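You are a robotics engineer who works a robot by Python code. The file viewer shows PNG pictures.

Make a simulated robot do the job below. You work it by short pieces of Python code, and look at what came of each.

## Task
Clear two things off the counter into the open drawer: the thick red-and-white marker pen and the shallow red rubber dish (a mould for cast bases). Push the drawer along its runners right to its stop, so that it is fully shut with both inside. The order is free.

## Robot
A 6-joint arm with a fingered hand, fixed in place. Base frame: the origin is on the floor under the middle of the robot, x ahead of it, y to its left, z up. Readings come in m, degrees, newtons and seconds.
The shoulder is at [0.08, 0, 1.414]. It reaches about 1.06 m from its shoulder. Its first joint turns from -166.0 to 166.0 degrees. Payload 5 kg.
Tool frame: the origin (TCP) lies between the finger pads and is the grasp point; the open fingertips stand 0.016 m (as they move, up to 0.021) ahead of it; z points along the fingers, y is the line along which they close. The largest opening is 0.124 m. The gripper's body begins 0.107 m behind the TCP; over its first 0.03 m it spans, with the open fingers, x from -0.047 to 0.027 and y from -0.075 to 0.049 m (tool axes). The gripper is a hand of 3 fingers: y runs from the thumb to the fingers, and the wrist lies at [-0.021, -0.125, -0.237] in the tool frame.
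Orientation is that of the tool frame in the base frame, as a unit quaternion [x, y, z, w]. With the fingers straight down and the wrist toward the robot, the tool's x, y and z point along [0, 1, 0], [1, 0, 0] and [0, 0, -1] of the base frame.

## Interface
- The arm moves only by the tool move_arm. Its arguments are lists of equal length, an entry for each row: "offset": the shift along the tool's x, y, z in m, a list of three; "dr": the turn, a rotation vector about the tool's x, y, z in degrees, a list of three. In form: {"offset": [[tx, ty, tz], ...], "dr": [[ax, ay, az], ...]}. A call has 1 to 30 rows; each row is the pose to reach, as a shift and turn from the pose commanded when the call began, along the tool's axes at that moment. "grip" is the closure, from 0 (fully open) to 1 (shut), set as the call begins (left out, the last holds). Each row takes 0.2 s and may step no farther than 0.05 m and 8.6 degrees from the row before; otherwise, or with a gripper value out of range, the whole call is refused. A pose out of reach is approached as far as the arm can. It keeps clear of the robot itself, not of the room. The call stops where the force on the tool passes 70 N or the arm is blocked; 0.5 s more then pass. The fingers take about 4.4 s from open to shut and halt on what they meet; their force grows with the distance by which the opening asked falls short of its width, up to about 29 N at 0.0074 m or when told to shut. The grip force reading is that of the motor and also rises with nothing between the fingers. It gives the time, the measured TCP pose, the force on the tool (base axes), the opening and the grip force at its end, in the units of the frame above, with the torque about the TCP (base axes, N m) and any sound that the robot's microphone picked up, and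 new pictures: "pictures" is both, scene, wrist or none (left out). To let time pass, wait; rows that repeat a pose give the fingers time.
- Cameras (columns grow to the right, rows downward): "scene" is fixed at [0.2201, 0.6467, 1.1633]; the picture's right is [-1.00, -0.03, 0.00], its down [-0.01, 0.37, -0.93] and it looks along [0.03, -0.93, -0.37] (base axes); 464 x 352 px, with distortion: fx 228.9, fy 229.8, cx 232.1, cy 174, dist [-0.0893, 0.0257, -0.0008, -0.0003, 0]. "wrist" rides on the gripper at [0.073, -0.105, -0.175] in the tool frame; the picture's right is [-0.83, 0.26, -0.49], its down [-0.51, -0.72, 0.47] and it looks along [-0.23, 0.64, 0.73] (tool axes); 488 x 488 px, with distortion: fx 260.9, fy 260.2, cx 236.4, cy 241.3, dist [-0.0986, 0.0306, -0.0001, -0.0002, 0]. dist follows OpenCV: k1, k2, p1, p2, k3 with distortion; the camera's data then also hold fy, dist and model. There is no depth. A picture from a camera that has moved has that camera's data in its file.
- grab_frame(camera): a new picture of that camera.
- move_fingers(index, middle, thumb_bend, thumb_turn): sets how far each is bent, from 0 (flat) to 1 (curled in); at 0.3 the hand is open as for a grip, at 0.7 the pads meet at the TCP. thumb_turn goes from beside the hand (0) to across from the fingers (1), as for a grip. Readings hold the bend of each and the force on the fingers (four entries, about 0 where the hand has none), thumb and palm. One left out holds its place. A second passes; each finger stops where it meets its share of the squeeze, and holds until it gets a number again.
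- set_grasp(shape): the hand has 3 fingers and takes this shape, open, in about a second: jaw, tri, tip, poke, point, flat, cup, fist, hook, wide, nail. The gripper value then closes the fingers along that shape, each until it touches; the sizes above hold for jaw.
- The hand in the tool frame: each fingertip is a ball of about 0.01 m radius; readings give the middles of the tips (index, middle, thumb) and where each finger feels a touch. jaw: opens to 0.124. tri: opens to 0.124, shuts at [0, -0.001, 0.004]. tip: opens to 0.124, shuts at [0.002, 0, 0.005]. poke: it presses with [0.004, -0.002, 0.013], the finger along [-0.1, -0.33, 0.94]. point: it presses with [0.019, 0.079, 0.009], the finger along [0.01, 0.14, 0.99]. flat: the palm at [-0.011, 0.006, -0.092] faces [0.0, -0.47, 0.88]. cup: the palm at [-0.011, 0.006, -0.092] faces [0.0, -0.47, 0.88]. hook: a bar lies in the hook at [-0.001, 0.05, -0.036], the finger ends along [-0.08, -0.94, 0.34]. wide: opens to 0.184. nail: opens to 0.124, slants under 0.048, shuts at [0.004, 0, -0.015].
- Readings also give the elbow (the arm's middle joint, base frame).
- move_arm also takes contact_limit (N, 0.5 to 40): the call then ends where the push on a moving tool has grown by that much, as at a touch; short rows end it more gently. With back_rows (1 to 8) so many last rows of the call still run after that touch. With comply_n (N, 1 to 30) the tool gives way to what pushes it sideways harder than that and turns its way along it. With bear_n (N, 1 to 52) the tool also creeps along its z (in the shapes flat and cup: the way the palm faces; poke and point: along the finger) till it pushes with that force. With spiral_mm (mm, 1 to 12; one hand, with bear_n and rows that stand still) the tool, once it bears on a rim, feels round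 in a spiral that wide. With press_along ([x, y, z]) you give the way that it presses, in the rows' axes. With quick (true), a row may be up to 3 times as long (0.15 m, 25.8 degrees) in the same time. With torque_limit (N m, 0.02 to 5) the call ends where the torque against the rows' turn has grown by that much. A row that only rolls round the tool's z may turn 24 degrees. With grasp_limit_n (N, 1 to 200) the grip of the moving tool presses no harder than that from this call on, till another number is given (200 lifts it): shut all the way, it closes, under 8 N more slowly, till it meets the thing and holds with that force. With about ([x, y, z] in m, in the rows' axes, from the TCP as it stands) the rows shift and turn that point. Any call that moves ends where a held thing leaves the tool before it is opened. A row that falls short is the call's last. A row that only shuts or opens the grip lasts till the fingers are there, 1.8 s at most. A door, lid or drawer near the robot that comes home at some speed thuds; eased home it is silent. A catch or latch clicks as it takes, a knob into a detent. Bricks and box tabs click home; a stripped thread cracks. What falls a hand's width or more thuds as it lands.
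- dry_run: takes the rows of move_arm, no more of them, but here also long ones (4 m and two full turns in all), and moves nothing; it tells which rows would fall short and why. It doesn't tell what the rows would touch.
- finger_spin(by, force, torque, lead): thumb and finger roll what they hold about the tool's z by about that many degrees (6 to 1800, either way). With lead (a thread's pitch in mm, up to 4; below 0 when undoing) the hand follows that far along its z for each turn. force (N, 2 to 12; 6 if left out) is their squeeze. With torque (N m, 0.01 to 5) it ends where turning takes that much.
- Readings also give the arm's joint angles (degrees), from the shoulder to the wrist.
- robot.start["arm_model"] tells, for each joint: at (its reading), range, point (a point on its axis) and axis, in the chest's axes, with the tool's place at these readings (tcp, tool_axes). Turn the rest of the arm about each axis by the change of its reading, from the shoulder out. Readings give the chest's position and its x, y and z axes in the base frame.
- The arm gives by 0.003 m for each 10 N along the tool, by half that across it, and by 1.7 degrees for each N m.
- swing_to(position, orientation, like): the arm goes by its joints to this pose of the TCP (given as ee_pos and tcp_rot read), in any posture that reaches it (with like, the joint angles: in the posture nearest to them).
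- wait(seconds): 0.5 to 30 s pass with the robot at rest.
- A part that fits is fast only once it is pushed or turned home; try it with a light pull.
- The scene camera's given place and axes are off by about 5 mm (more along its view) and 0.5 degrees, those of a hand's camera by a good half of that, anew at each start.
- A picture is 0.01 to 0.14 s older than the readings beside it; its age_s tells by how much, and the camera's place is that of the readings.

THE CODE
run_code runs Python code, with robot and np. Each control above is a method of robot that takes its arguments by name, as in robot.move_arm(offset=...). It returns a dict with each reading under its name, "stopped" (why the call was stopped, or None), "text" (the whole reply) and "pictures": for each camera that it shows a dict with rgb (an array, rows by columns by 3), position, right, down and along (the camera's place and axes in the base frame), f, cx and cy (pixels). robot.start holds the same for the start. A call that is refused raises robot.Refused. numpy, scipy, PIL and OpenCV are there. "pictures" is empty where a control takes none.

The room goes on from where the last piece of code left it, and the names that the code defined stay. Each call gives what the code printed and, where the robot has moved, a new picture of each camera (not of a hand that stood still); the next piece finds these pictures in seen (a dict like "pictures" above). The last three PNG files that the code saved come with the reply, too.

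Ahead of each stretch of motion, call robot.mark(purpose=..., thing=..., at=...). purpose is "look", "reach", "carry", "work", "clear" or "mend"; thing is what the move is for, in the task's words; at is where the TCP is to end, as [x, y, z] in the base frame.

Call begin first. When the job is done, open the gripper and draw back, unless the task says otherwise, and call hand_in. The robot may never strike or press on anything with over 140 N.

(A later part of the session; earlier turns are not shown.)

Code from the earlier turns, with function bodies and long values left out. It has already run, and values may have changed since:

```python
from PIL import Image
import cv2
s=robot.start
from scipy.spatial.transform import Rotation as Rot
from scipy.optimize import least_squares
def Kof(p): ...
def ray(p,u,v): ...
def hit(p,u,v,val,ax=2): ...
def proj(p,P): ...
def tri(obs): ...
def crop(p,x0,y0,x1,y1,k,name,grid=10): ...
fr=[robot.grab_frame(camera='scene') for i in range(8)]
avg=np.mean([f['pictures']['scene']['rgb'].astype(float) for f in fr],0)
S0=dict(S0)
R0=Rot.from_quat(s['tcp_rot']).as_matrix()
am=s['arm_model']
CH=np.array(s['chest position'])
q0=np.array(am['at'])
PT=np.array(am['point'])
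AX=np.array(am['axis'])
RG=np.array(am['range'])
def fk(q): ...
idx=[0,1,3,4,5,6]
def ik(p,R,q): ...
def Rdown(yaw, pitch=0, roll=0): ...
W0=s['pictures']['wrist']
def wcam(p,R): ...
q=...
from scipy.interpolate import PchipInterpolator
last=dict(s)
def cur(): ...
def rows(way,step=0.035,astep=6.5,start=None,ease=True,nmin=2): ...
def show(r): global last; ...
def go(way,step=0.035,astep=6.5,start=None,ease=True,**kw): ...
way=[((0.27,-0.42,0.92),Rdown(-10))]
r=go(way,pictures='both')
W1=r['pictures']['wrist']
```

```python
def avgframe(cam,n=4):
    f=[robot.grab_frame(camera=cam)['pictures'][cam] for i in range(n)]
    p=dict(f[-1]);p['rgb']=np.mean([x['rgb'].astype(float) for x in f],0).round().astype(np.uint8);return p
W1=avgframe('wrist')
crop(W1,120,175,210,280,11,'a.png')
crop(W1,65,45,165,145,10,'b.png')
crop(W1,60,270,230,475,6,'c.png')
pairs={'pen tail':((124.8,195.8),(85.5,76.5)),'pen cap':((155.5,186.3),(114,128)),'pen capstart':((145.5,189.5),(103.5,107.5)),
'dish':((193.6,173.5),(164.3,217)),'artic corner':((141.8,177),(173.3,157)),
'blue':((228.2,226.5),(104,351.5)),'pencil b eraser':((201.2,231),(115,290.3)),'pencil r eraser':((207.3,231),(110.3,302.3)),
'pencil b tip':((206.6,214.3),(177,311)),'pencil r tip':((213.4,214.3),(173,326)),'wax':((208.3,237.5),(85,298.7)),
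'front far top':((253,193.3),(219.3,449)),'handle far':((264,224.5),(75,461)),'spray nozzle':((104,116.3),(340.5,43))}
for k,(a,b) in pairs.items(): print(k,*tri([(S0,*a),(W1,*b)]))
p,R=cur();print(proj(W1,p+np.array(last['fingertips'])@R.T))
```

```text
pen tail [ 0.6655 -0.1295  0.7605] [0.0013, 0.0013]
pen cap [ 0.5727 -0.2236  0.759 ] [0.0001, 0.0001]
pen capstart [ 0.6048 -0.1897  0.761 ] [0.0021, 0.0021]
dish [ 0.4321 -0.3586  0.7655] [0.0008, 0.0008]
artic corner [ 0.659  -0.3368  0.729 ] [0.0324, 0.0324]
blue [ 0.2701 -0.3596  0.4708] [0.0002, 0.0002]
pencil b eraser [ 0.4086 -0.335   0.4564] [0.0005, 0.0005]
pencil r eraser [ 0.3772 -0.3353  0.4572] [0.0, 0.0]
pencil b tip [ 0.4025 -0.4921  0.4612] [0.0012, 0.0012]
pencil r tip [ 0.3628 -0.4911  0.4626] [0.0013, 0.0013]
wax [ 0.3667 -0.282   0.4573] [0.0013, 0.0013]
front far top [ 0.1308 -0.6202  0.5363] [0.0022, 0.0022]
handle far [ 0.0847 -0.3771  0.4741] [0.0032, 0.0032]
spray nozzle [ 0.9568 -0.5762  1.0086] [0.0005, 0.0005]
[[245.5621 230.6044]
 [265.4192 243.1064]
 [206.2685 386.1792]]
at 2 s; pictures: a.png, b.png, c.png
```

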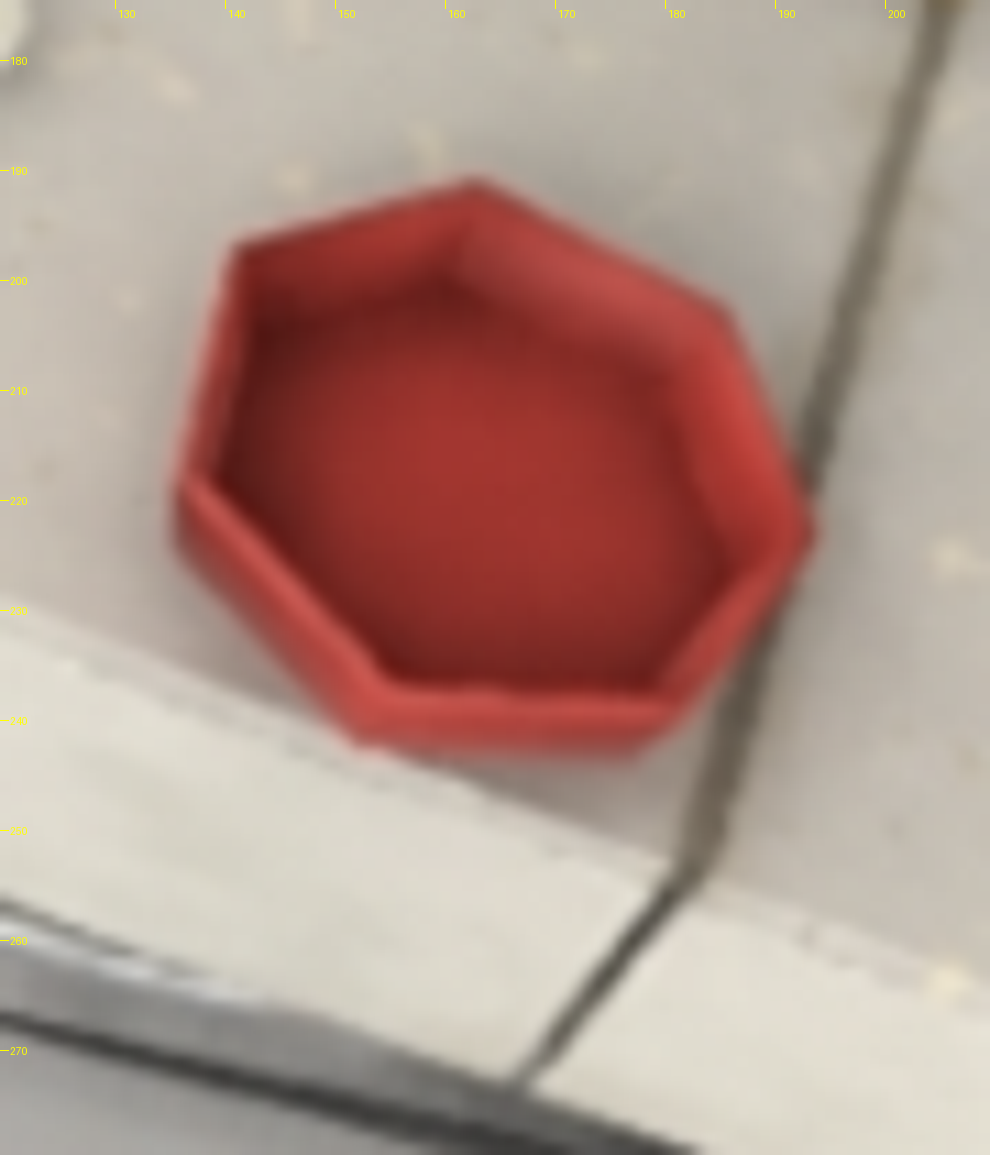

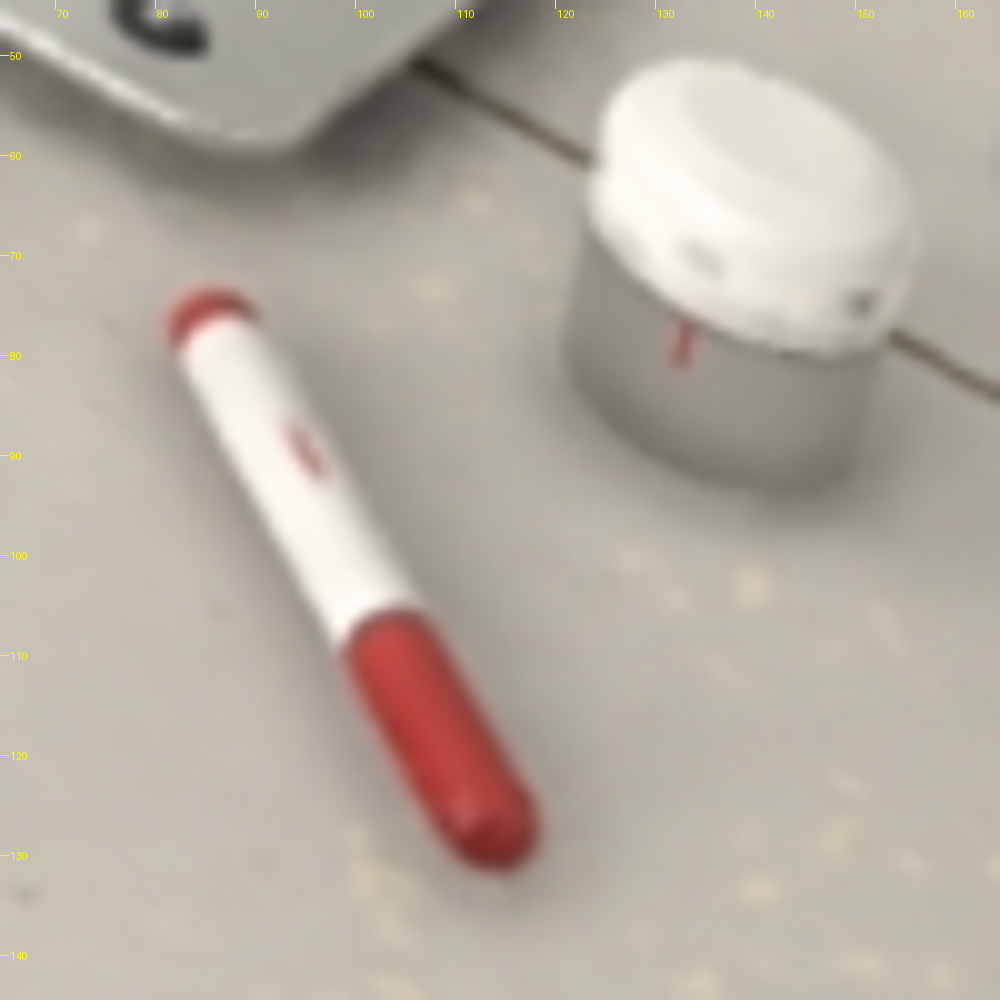

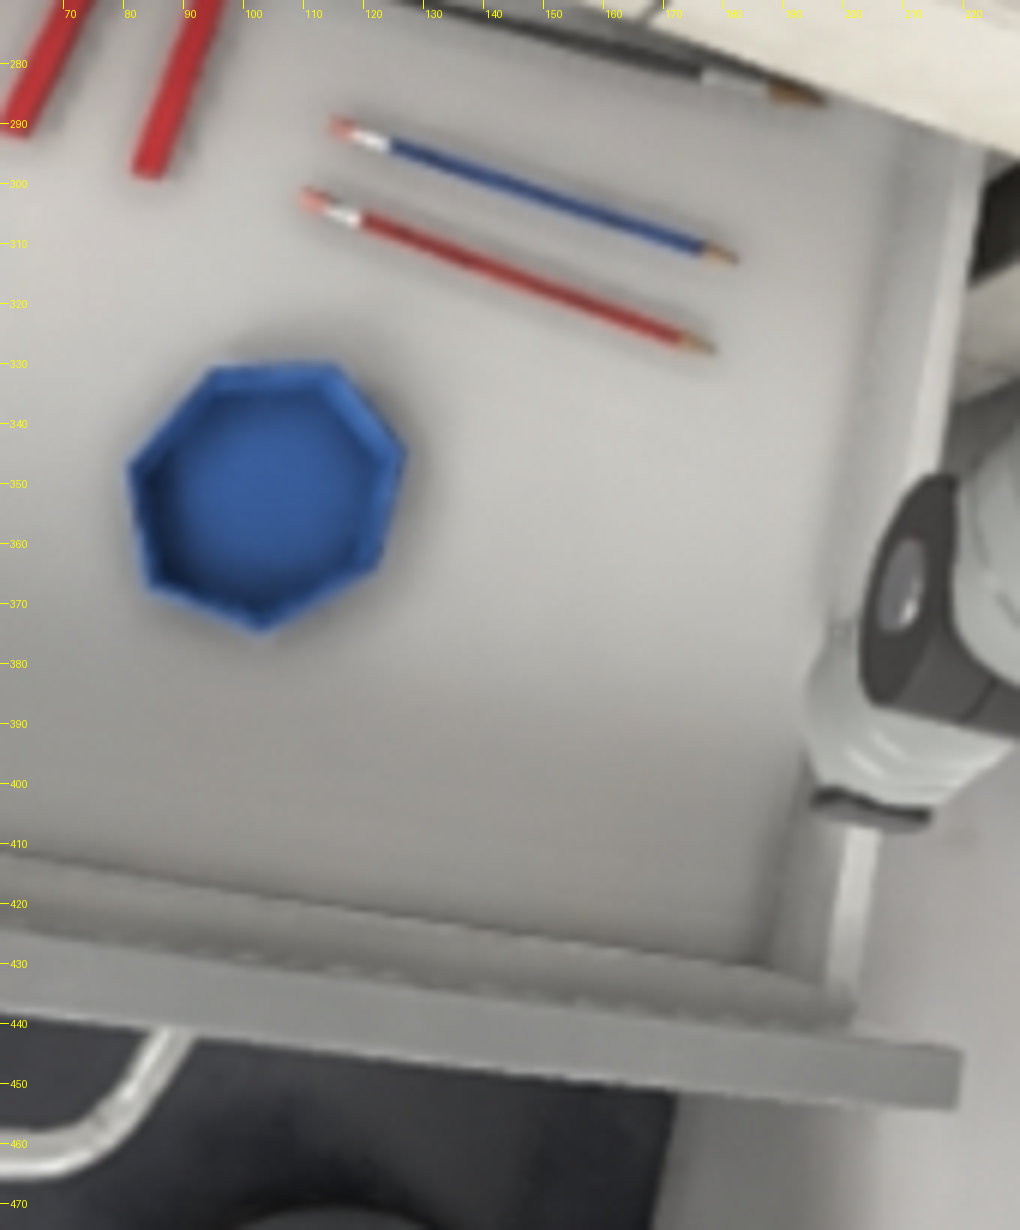

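```python
V1=[(140.5,196.8),(163,190.5),(185.7,202),(193.8,223),(181,240),(153.5,239.3),(135.5,218.5)]
for z in(.765,.77):
    V=np.array([hit(W1,*v,z) for v in V1]);c=V.mean(0);print(z,c)
    print(np.linalg.norm(V-c,axis=1),np.degrees(np.arctan2((V-c)[:,1],(V-c)[:,0])))
    print(proj(S0,V).round(1).tolist())
B=np.array([hit(W1,*v,.75) for v in [(135,223.5),(152,242.5),(177,243.7)]]);print(B,proj(S0,B))
print('edge',hit(W1,182,254,.75),hit(W1,130,232.5,.75),'edge bottom',hit(W1,166,273.5,.39,0))
print('floor corner',hit(W1,187,430,.455),hit(W1,60,411.5,.455),hit(W1,204,300,.455))
print('rim',hit(W1,200,430,.505),hit(W1,219,300,.505),hit(S0,225,199.5,.505),hit(S0,225,207.5,.455),hit(S0,220,266,.505))
print('front',[hit(W1,*v,.536) for v in[(219.3,444.5),(219,454),(60,438.5),(0,432)]],hit(S0,261,270,.536),hit(S0,259.5,291.5,0.008,1))
print('blue2',hit(S0,226,255.5,.472),'handle',hit(S0,266,240,.474),hit(S0,264,224.5,.474),hit(W1,30,462,.474))
print('jar',hit(W1,135,83,.75),hit(S0,115,189.5,.75),'scale',hit(W1,91,59.5,.765),'tray',hit(S0,151.5,203.5,.79))
print('artic',hit(W1,173.3,157,.755),hit(W1,206,173,.755))
```

```text
0.765 [ 0.4358 -0.3591  0.765 ]
[0.0468 0.0481 0.0486 0.0471 0.0472 0.0493 0.047 ] [  73.1896   21.2761  -29.0182  -80.2025 -133.1637  175.3485  125.6948]
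[[188.2, 177.2], [182.9, 174.9], [185.3, 171.8], [193.1, 170.2], [200.8, 171.1], [203.1, 174.1], [197.3, 176.8]]
0.77 [ 0.4319 -0.3587  0.77  ]
[0.0461 0.0474 0.0478 0.0464 0.0465 0.0485 0.0463] [  73.1896   21.2761  -29.0182  -80.2025 -133.1637  175.3485  125.6948]
[[189.1, 176.2], [183.7, 173.9], [186.1, 170.9], [193.8, 169.3], [201.5, 170.2], [203.7, 173.1], [198.0, 175.7]]
[[ 0.4099 -0.3228  0.75  ]
 [ 0.3899 -0.3558  0.75  ]
 [ 0.4044 -0.392   0.75  ]] [[197.2482 179.6126]
 [202.6094 176.9455]
 [200.7745 174.1026]]
edge [ 0.3901 -0.4041  0.75  ] [ 0.3921 -0.3215  0.75  ] edge bottom [ 0.39   -0.4032  0.6685]
floor corner [ 0.1548 -0.5783  0.455 ] [ 0.1539 -0.3234  0.455 ] [ 0.4578 -0.5598  0.455 ]
rim [ 0.1597 -0.587   0.505 ] [ 0.4492 -0.5825  0.505 ] [ 0.2998 -0.594   0.505 ] [ 0.2999 -0.5839  0.455 ] [ 0.2876 -0.0405  0.505 ]
front [array([ 0.1404, -0.6192,  0.536 ]), array([ 0.1249, -0.6211,  0.536 ]), array([ 0.1226, -0.3396,  0.536 ]), array([ 0.1231, -0.2594,  0.536 ])] [0.1331 0.0081 0.536 ] [0.1328 0.008  0.4253]
blue2 [ 0.2696 -0.1385  0.472 ] handle [ 0.0845 -0.2477  0.474 ] [ 0.0814 -0.3778  0.474 ] [ 0.0829 -0.3116  0.474 ]
jar [ 0.7484 -0.1985  0.75  ] [ 0.7458 -0.2034  0.75  ] scale [ 0.7213 -0.1142  0.765 ] tray [ 0.512  -0.0189  0.79  ]
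artic [ 0.5785 -0.3356  0.755 ] [ 0.5797 -0.4043  0.755 ]
at 2 s; pictures: none, as the robot has not moved
```

```python
q=np.array(last['joint angles'])
for p,yaw,pit in [((.434,-.356,.84),-29,0),((.434,-.356,.77),-29,0),((.285,-.25,.8),-29,0),((.285,-.25,.6),-29,0),((.285,-.25,.476),-29,0),((.285,-.25,.476),-10,0),((.2,-.3,.476),0,0),((.2,-.3,.476),0,15),((.2,-.3,.476),0,-15),((.24,-.47,.476),-80,0),((.24,-.45,.476),-80,0),((.24,-.43,.476),-80,0)]:
    R=Rdown(yaw,pit);q,e=ik(np.array(p),R,q);_,_,pts=fk(q);print(p,yaw,pit,q.round(0),round(e,3),pts[3].round(2),pts[5].round(2))
Rd=Rdown(-29); pd=np.array([.433,-.358,.835])+.003*Rd[:,0]
robot.mark(purpose='reach',thing='shallow red rubber dish',at=pd.tolist())
r=go([(pd,Rd)],grip=0.05,pictures='both')
W2=avgframe('wrist');S2=avgframe('scene')
crop(W2,120,220,300,400,7,'a.png')
crop(S2,160,100,260,200,10,'b.png')
```

```text
(0.434, -0.356, 0.84) -29 0 [ 53.  -1.   0. 110.  15. -75. -24.] 0.0 [ 0.1  -0.02  1.  ] [ 0.31 -0.31  1.08]
(0.434, -0.356, 0.77) -29 0 [ 53.  -2.   0. 100.  16. -64. -27.] 0.0 [ 0.09 -0.02  1.  ] [ 0.31 -0.31  1.01]
(0.285, -0.25, 0.8) -29 0 [ 68. -26.   0. 124.  24. -70. -41.] 0.0 [0.03 0.13 1.02] [ 0.17 -0.21  1.04]
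(0.285, -0.25, 0.6) -29 0 [ 68. -20.   0.  88.  33. -43. -58.] 0.0 [0.04 0.1  1.01] [ 0.17 -0.21  0.84]
(0.285, -0.25, 0.476) -29 0 [ 68.  -7.   0.  54.  56. -27. -86.] 0.0 [0.07 0.01 1.  ] [ 0.17 -0.21  0.71]
(0.285, -0.25, 0.476) -10 0 [  73.   -2.    0.   48.   54.  -41. -103.] 0.0 [ 0.09 -0.02  1.  ] [ 0.16 -0.25  0.71]
(0.2, -0.3, 0.476) 0 0 [  91.    8.    0.   36.   47.  -55. -123.] 0.0 [ 0.08 -0.1   1.01] [ 0.08 -0.32  0.71]
(0.2, -0.3, 0.476) 0 15 [ 79.   4.   0.  47.  29. -50. -98.] 0.0 [ 0.09 -0.07  1.  ] [ 0.14 -0.32  0.74]
(0.2, -0.3, 0.476) 0 -15 [  99.   18.    0.   12.   62.  -57. -147.] 0.095 [ 0.05 -0.16  1.03] [ 0.03 -0.31  0.69]
(0.24, -0.47, 0.476) -80 0 [ 71.  22.   0.  12.  63.   6. -56.] 0.042 [ 0.14 -0.18  1.04] [ 0.2  -0.35  0.72]
(0.24, -0.45, 0.476) -80 0 [  71.   16.    0.   24.  115.    6. -107.] 0.0 [ 0.13 -0.14  1.02] [ 0.2  -0.33  0.71]
(0.24, -0.43, 0.476) -80 0 [  69.   10.    0.   32.  133.    9. -125.] 0.0 [ 0.12 -0.11  1.01] [ 0.2  -0.31  0.71]
t: 4.1
ee_pos: [0.437, -0.3544, 0.8354]
tcp_rot: [0.861, 0.509, 0.002, -0.003]
contact_force: [0.0, -0.4, 0.4]
ft_torque: [0.02, 0.02, 0.0]
grip_width: 0.116
grasp_force: 0.0
shape: jaw
bend: [0.32, 0.32, 0.33, 0.97]
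finger forces: [0.1, 0.0, 0.0, 0.0, 0.0, 0.0]
fingertips: [[0.0093, 0.0691, 0.0051], [-0.0157, 0.0686, 0.0047], [0.0001, -0.0701, 0.0033]]
joint angles: [53.0, -1.1, 0.0, 109.0, 15.1, -74.2, -23.7]
elbow: [0.1003, -0.0233, 0.9992]
joints allow a turn about the tool's z of: [110.0, -90.0]
chest position: [-0.0001, 0.0003, 1.4126]
chest axes: [[1.0, -0.0002, 0.0], [0.0002, 1.0, 0.0001], [0.0, -0.0001, 1.0]]
at 4 s; pictures: scene, wrist, a.png, b.png
```

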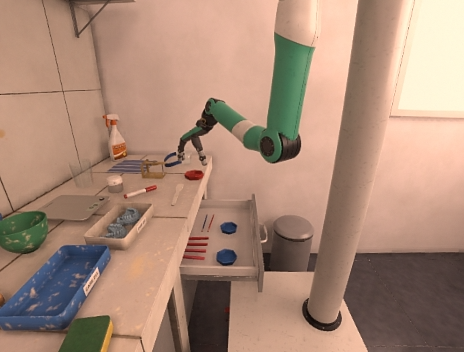

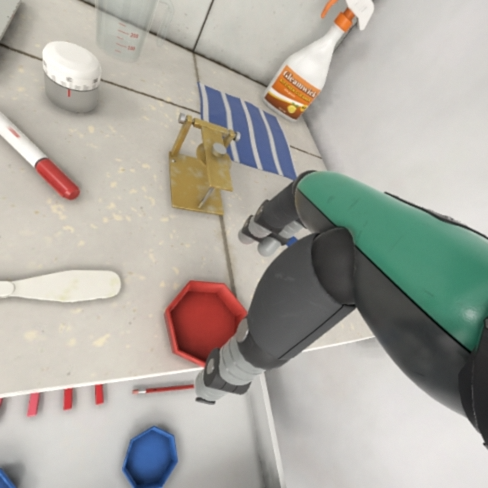

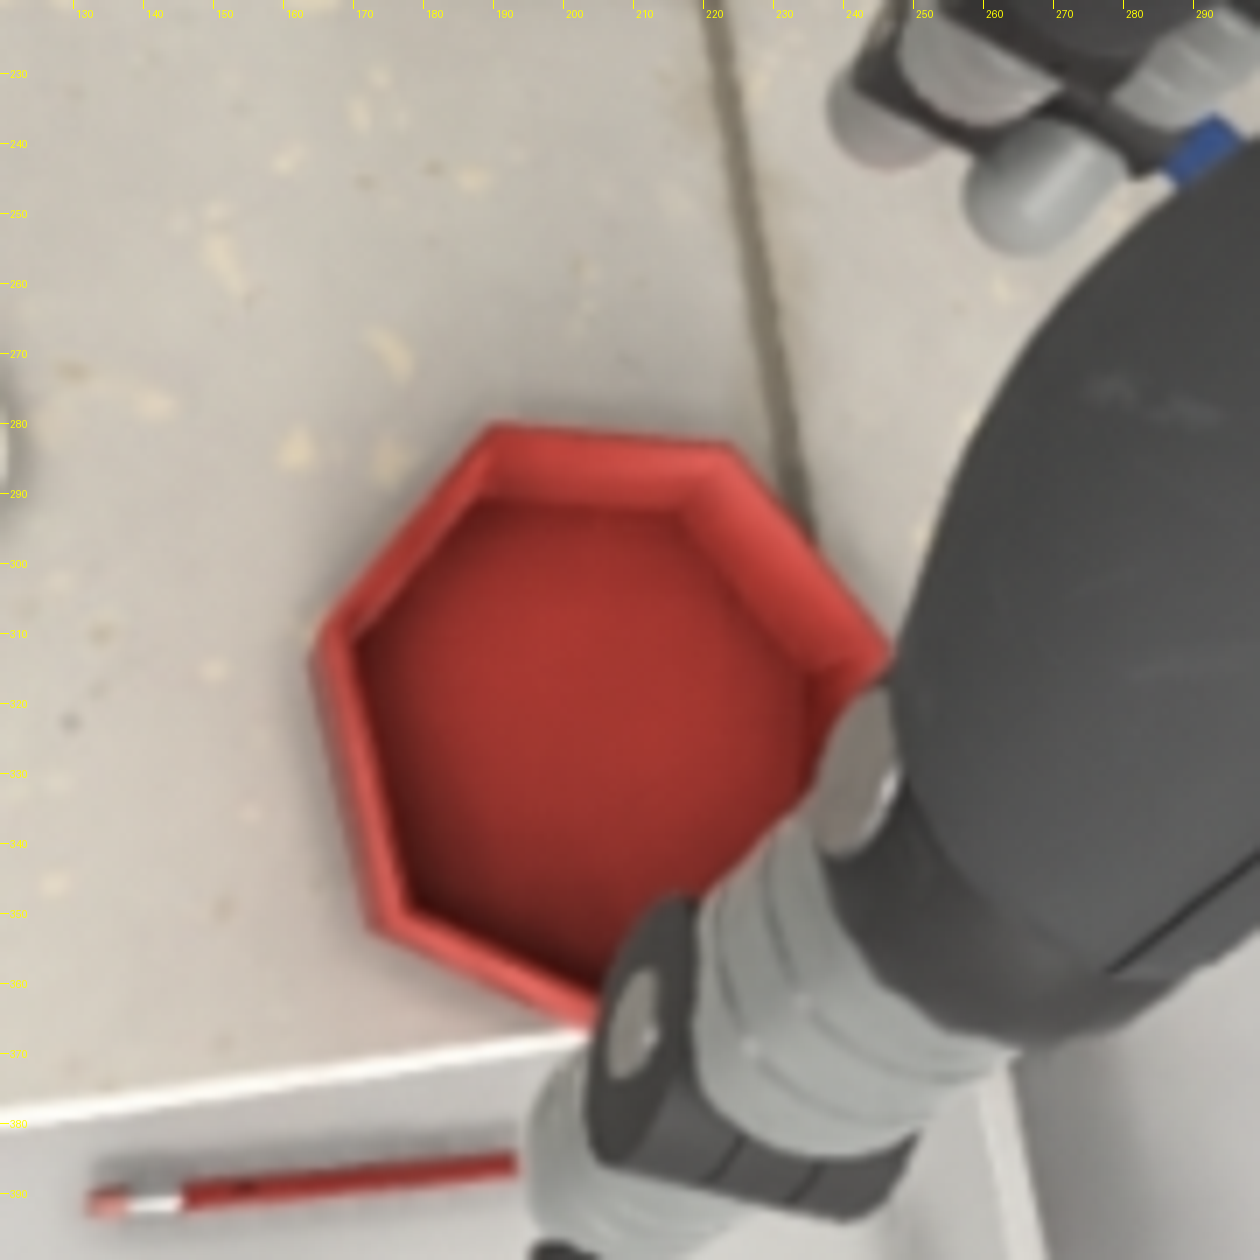

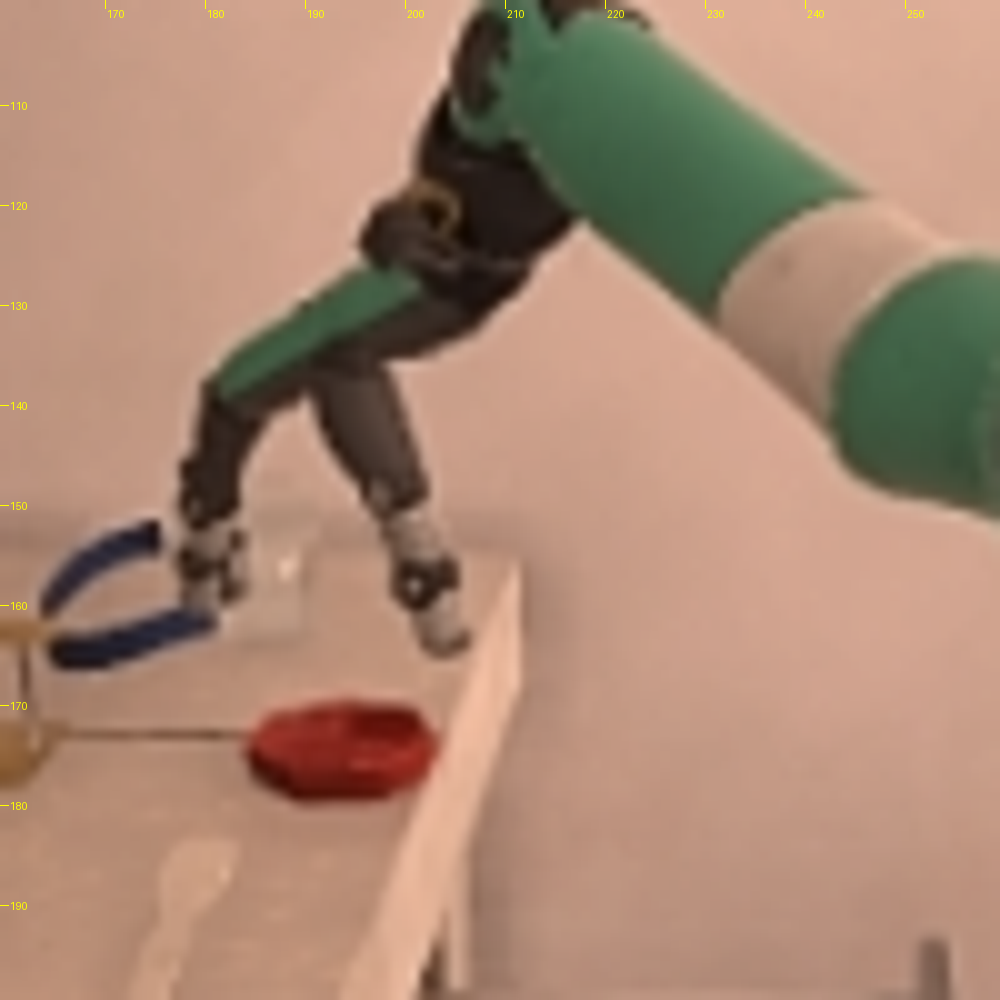

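```python
V2={0:(165.3,309.5),1:(189.5,280),2:(224,282.7),3:(247.3,313),6:(173.3,352)}
for i,v in V2.items(): print(i,*tri([(W1,*V1[i]),(W2,*v)]))
# rectified top views and the plane height that makes them agree
def top(p,z,x0,x1,y0,y1,res=.001):
    xs=np.arange(x1,x0,-res);ys=np.arange(y1,y0,-res)
    X,Y=np.meshgrid(xs,ys,indexing='ij');uv=proj(p,np.c_[X.ravel(),Y.ravel(),np.full(X.size,z)]).reshape(*X.shape,2).astype(np.float32)
    return cv2.remap(p['rgb'],uv[...,0],uv[...,1],cv2.INTER_CUBIC)
def ncc(a,b):
    def f(a):
        a=a.astype(float);return (cv2.GaussianBlur(a,(0,0),1.5)-cv2.GaussianBlur(a,(0,0),8))
    a=f(a);b=f(b);return (a*b).sum()/np.sqrt((a*a).sum()*(b*b).sum())
for z in np.arange(.74,.765,.002): print(round(z,3),round(ncc(top(W1,z,.49,.555,-.42,-.2),top(W2,z,.49,.555,-.42,-.2)),3),round(ncc(top(W1,z,.4,.435,-.3,-.2),top(W2,z,.4,.435,-.3,-.2)),3))
Image.fromarray(np.hstack([top(W1,.75,.35,.8,-.6,-.05),top(W2,.75,.35,.8,-.6,-.05)])).save('a.png')
print(tri([(W1,110.3,302.3),(W2,133,391.5)]))
```

```text
0 [ 0.4449 -0.3141  0.7698] [0.0006, 0.0006]
1 [ 0.4749 -0.3411  0.7706] [0.0006, 0.0006]
2 [ 0.4727 -0.3814  0.7705] [0.0006, 0.0006]
3 [ 0.4372 -0.4033  0.7723] [0.0008, 0.0008]
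6 [ 0.4066 -0.3202  0.7666] [0.0009, 0.0009]
0.74 0.305 0.029
0.742 0.419 0.203
0.744 0.527 0.43
0.746 0.616 0.663
0.748 0.668 0.855
0.75 0.692 0.953
0.752 0.729 0.921
0.754 0.696 0.769
0.756 0.552 0.563
0.758 0.361 0.356
0.76 0.166 0.185
0.762 -0.004 0.08
0.764 -0.126 0.031
(array([ 0.3768, -0.3355,  0.459 ]), [0.0003, 0.0003])
at 4 s; pictures: a.png
```

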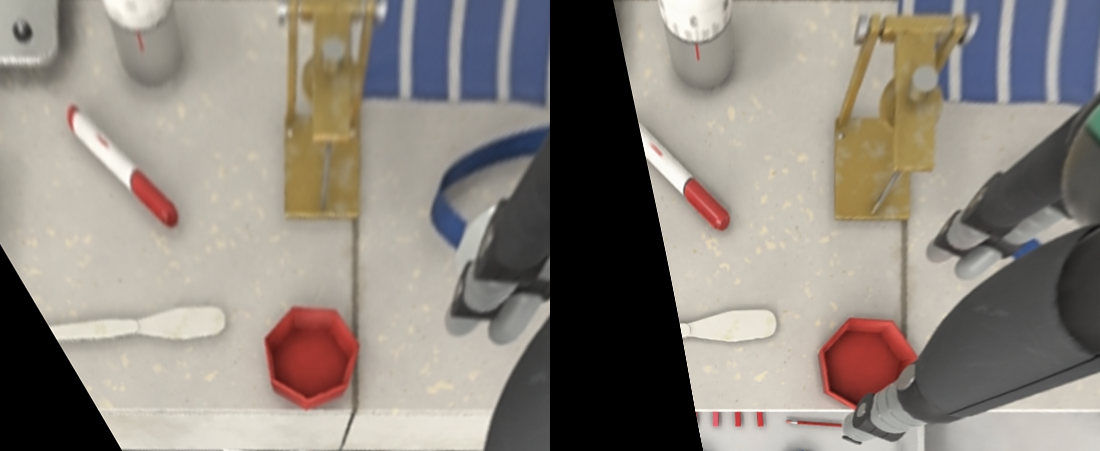

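```python
pd=np.array([.4315,-.358,.770])+.003*Rd[:,0]
robot.mark(purpose='reach',thing='shallow red rubber dish',at=pd.tolist())
r=go([(pd+[0,0,.025],Rd),(pd,Rd)],step=.02,contact_limit=5,pictures='wrist')
crop(r['pictures']['wrist'],150,200,330,420,5,'a.png')
if r['stopped'] is None:
    r=show(robot.move_arm(offset=[[0,0,0]],dr=[[0,0,0]],grip=1,grasp_limit_n=9,pictures='both'))
    crop(r['pictures']['wrist'],150,200,330,420,5,'b.png')
    crop(r['pictures']['scene'],160,120,240,200,10,'c.png')
```

```text
t: 7.1
ee_pos: [0.4305, -0.3549, 0.7719]
tcp_rot: [0.861, 0.508, 0.002, 0.001]
contact_force: [-0.7, -0.5, -0.6]
ft_torque: [0.02, -0.02, 0.01]
grip_width: 0.116
grasp_force: 0.0
shape: jaw
bend: [0.32, 0.32, 0.33, 0.97]
finger forces: [0.0, 0.1, 0.1, 0.0, 0.1, 0.0]
fingertips: [[0.0093, 0.0691, 0.0051], [-0.0157, 0.0686, 0.0047], [0.0001, -0.0701, 0.0033]]
joint angles: [53.7, -2.8, 0.0, 100.7, 16.4, -64.3, -27.5]
elbow: [0.0918, -0.0157, 0.9951]
joints allow a turn about the tool's z of: [130.0, -120.0]
chest position: [0.0, 0.0004, 1.4126]
chest axes: [[1.0, -0.0002, 0.0], [0.0002, 1.0, 0.0], [0.0, 0.0, 1.0]]
t: 9.2
ee_pos: [0.4306, -0.3548, 0.7721]
tcp_rot: [0.861, 0.508, 0.002, 0.001]
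contact_force: [0.0, 0.5, -0.5]
mean force: [0.08, 0.07, 0.05]
ft_torque: [0.0, -0.01, 0.0]
grip_width: 0.0863
grasp_force: 9.0
shape: jaw
bend: [0.43, 0.43, 0.42, 0.99]
finger forces: [6.1, 2.2, 0.0, 0.0, 8.5, 0.0]
fingertips: [[0.0086, 0.0516, 0.0058], [-0.0155, 0.0525, 0.0055], [0.0002, -0.0538, 0.0045]]
touch: [[0.0083, 0.0449, 0.0048], [-0.0131, 0.045, 0.0039], [-0.0004, -0.0463, 0.0024]]
joint angles: [53.7, -2.8, 0.0, 100.8, 16.4, -64.3, -27.4]
elbow: [0.0918, -0.0157, 0.9951]
joints allow a turn about the tool's z of: [130.0, -120.0]
chest position: [0.0, 0.0004, 1.4126]
chest axes: [[1.0, -0.0002, 0.0], [0.0002, 1.0, 0.0], [0.0, 0.0, 1.0]]
at 9 s; pictures: scene, wrist, a.png, b.png, c.png
```

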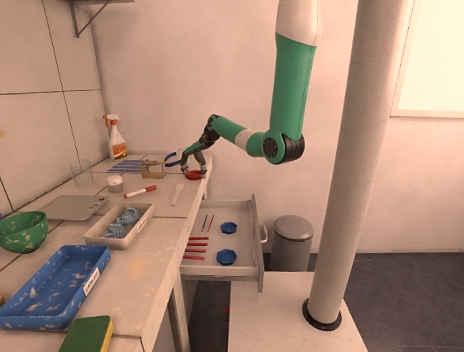

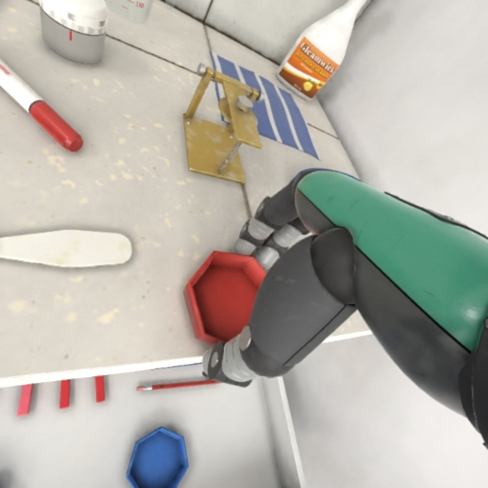

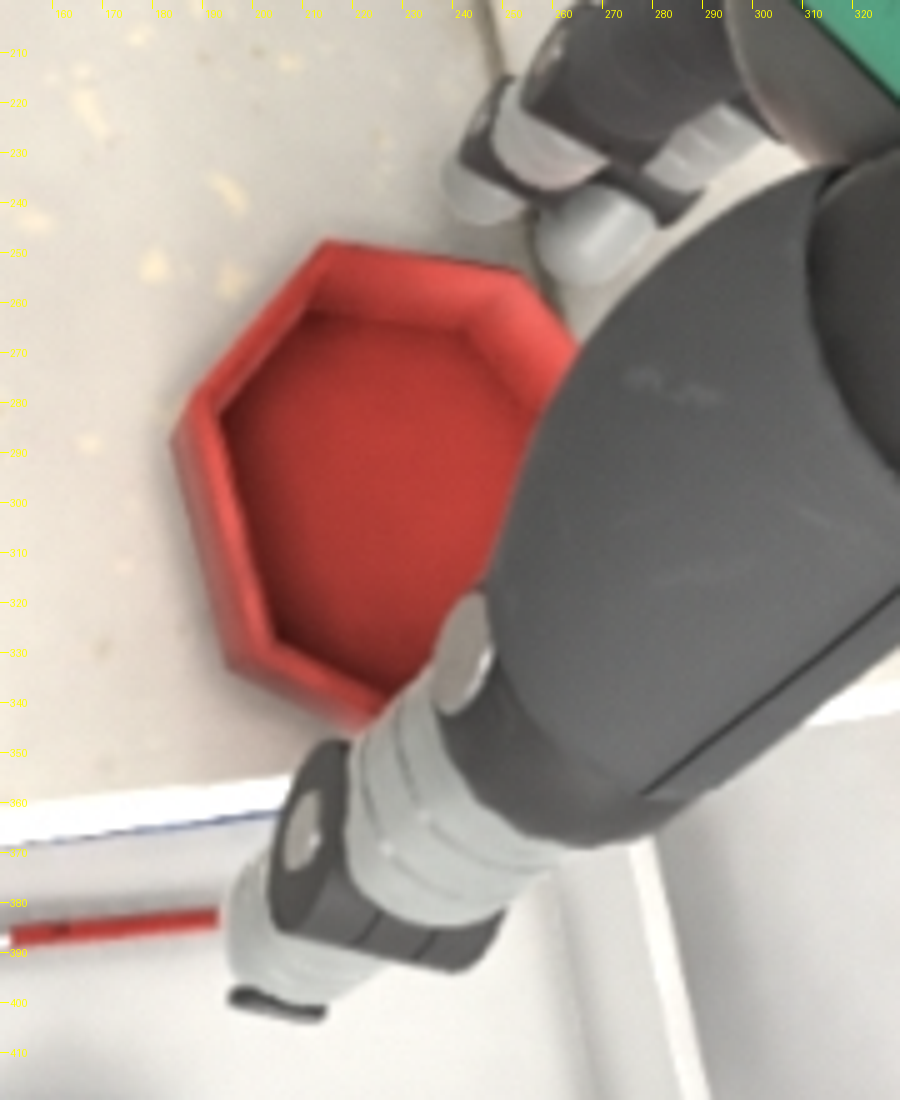

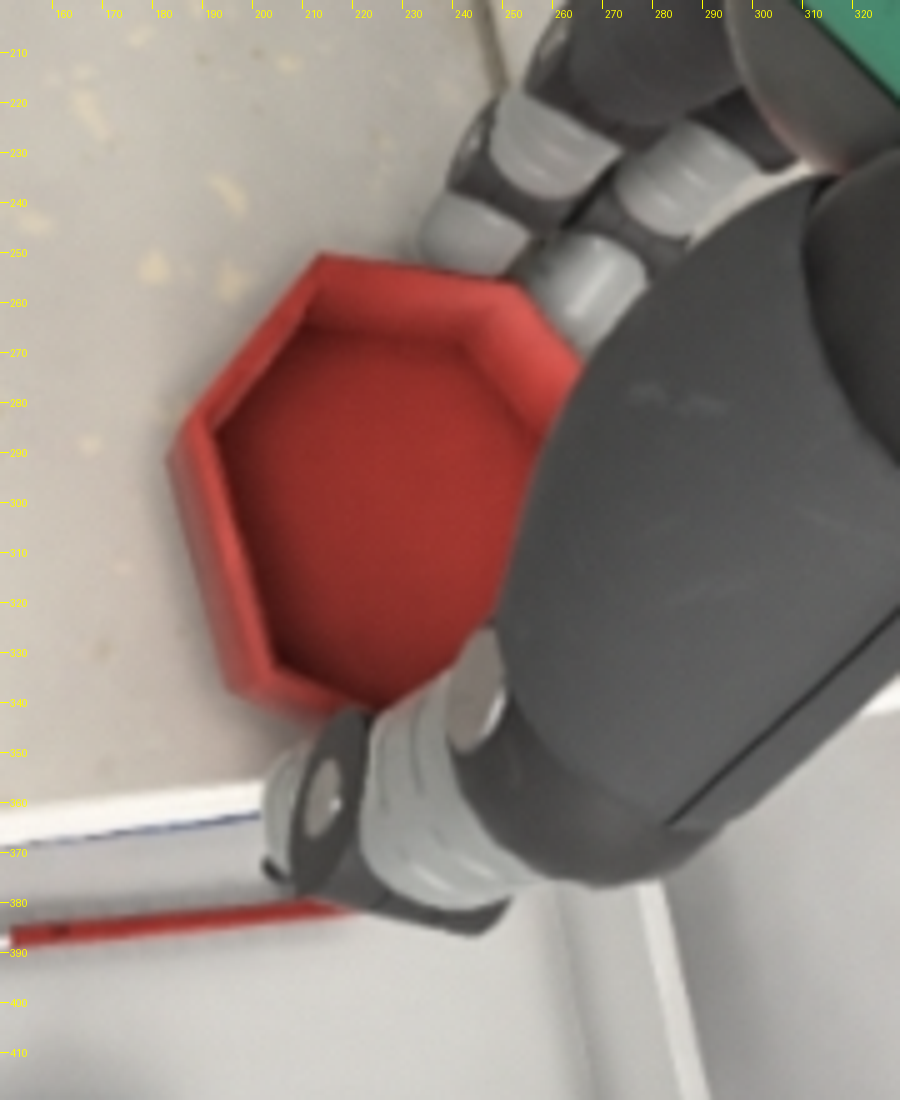

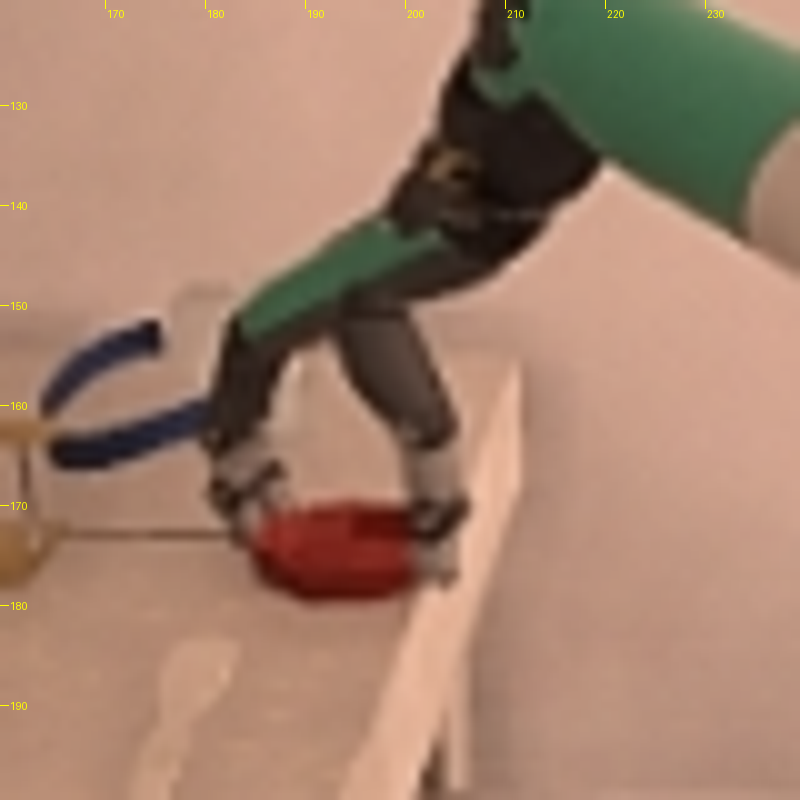

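```python
W3=r['pictures']['wrist'];p,_=cur()
tgt=np.array([.283,-.247,.545])
robot.mark(purpose='carry',thing='shallow red rubber dish',at=tgt.tolist())
way=[(p+[-.003,0,.03],Rd),((.36,-.32,.815),Rd),((.285,-.27,.76),Rd),((.277,-.25,.65),Rd),(tgt,Rd)]
print(robot.dry_run(**rows(way,.03))['text'])
r=go(way,step=.03,pictures='both')
W4=avgframe('wrist');S4=avgframe('scene')
crop(W4,0,0,488,488,3,'a.png',20)
crop(S4,165,170,295,295,8,'b.png')
```

```text
every row is in reach
fingertips at the last pose, as now bent (base frame): [[0.334, -0.265, 0.54], [0.321, -0.286, 0.54], [0.237, -0.221, 0.541]]
t: 12.9
ee_pos: [0.2834, -0.2473, 0.5425]
tcp_rot: [0.861, 0.509, -0.003, 0.0]
contact_force: [1.1, 0.0, -0.1]
ft_torque: [-0.02, -0.01, -0.02]
grip_width: 0.0858
grasp_force: 9.0
shape: jaw
bend: [0.43, 0.43, 0.42, 0.99]
finger forces: [6.3, 3.0, 0.1, 0.0, 9.1, 0.0]
fingertips: [[0.0076, 0.0518, 0.0047], [-0.0149, 0.0519, 0.0052], [0.0012, -0.0556, 0.004]]
touch: [[0.0079, 0.0452, 0.004], [-0.014, 0.0437, 0.0044], [0.0013, -0.0464, 0.002]]
joint angles: [67.5, -15.7, 0.0, 74.9, 39.9, -35.5, -66.9]
elbow: [0.052, 0.0692, 1.0039]
joints allow a turn about the tool's z of: [10.0, -150.0]
chest position: [0.0, 0.0004, 1.4126]
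chest axes: [[1.0, -0.0002, 0.0], [0.0002, 1.0, 0.0], [0.0, 0.0, 1.0]]
at 13 s; pictures: scene, wrist, a.png, b.png
```

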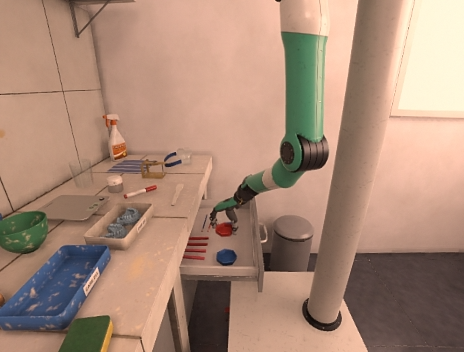

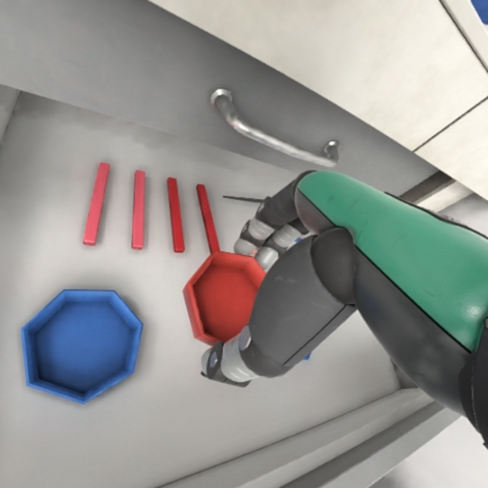

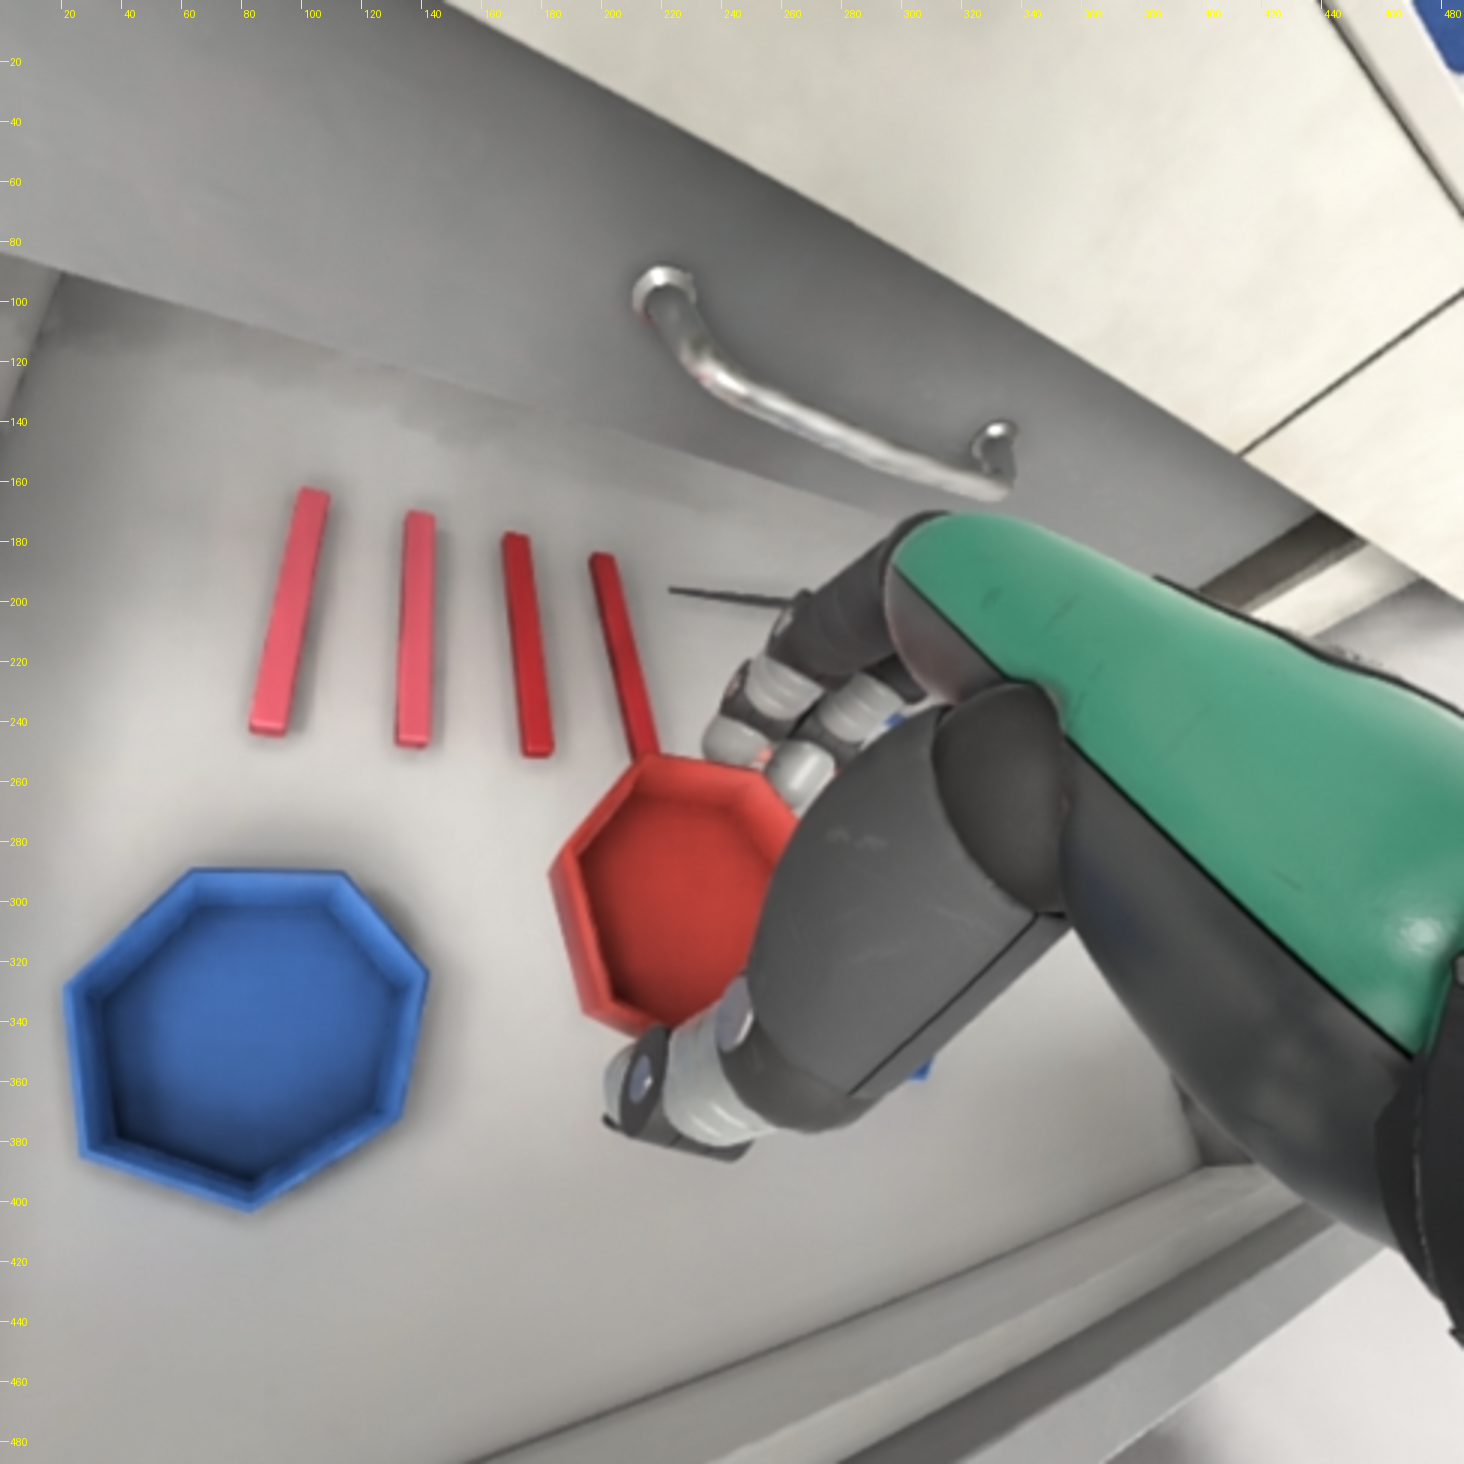

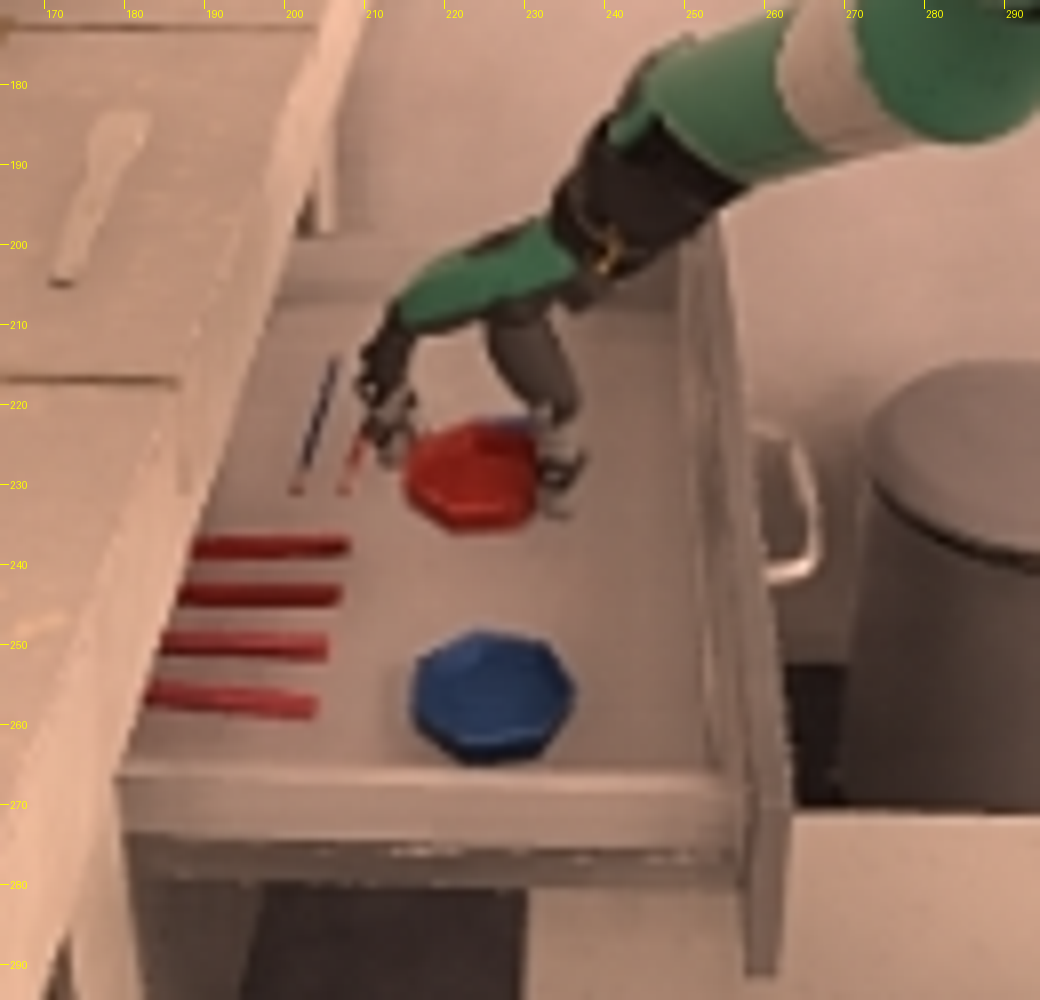

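```python
for a,b in [((14.8,276),(88.5,243.5)),((39,283.5),(137,247.5)),((62,291),(178.5,250.5)),((44,236),(104,162.5)),((62.5,243),(139.5,170)),((81,249),(171,177))]:
    print(*tri([(W1,*a),(W4,*b)]))
Bv=np.array([hit(W4,*v,.473) for v in [(63,289),(114,289.5),(142.5,323),(133,372),(82.5,403),(25.5,385.5),(20.3,328)]]);print(Bv,Bv.mean(0))
Bv=np.array([hit(W1,*v,.473) for v in [(94.5,330.5),(115.5,329.7),(127.3,345),(122.5,364.5),(103,375),(84,367.5),(80.5,347)]]);print(Bv,Bv.mean(0))
print('front floor',hit(W4,157,487,.454),hit(W4,400,388,.454))
print('panel top',hit(W4,308,487,.536),hit(W4,366,487,.536),hit(W4,447,407,.536),hit(W4,461,416,.536))
print('upper handle',hit(W4,220,96,-.245,1),hit(W4,331,142,-.381,1),hit(W4,285,149,-.313,1), 'apron',hit(W4,412,152,.39,0))
print('lower edge upper drawer',hit(W4,20,89,.54),hit(W4,280,170,.54))
Image.fromarray(np.hstack([top(W1,.465,.08,.5,-.62,0),top(W4,.465,.08,.5,-.62,0)])).save('a.png')
```

```text
[ 0.3688 -0.1369  0.4552] [0.0013, 0.0013]
[ 0.3682 -0.1852  0.457 ] [0.0015, 0.0015]
[ 0.3679 -0.2327  0.4576] [0.0011, 0.0011]
[ 0.473  -0.1441  0.4653] [0.0007, 0.0007]
[ 0.472  -0.1858  0.4662] [0.0005, 0.0005]
[ 0.4744 -0.2274  0.4638] [0.0009, 0.0009]
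[[ 0.3127 -0.1206  0.473 ]
 [ 0.313  -0.1616  0.473 ]
 [ 0.2815 -0.1865  0.473 ]
 [ 0.2411 -0.1775  0.473 ]
 [ 0.224  -0.1407  0.473 ]
 [ 0.2411 -0.1039  0.473 ]
 [ 0.2814 -0.0952  0.473 ]] [ 0.2707 -0.1409  0.473 ]
[[ 0.3052 -0.3266  0.473 ]
 [ 0.3182 -0.3663  0.473 ]
 [ 0.2939 -0.4005  0.473 ]
 [ 0.254  -0.4035  0.473 ]
 [ 0.227  -0.3732  0.473 ]
 [ 0.2327 -0.3342  0.473 ]
 [ 0.2674 -0.3135  0.473 ]] [ 0.2712 -0.3597  0.473 ]
front floor [ 0.1531 -0.1971  0.454 ] [ 0.1527 -0.5771  0.454 ]
panel top [ 0.1428 -0.2817  0.536 ] [ 0.123  -0.3406  0.536 ] [ 0.1375 -0.5239  0.536 ] [ 0.1221 -0.5482  0.536 ]
upper handle [ 0.4957 -0.245   0.582 ] [ 0.4558 -0.381   0.6056] [ 0.434  -0.313   0.5873] apron [ 0.39   -0.4047  0.6663]
lower edge upper drawer [ 0.4637 -0.0703  0.54  ] [ 0.4571 -0.3514  0.54  ]
at 13 s; pictures: a.png
```

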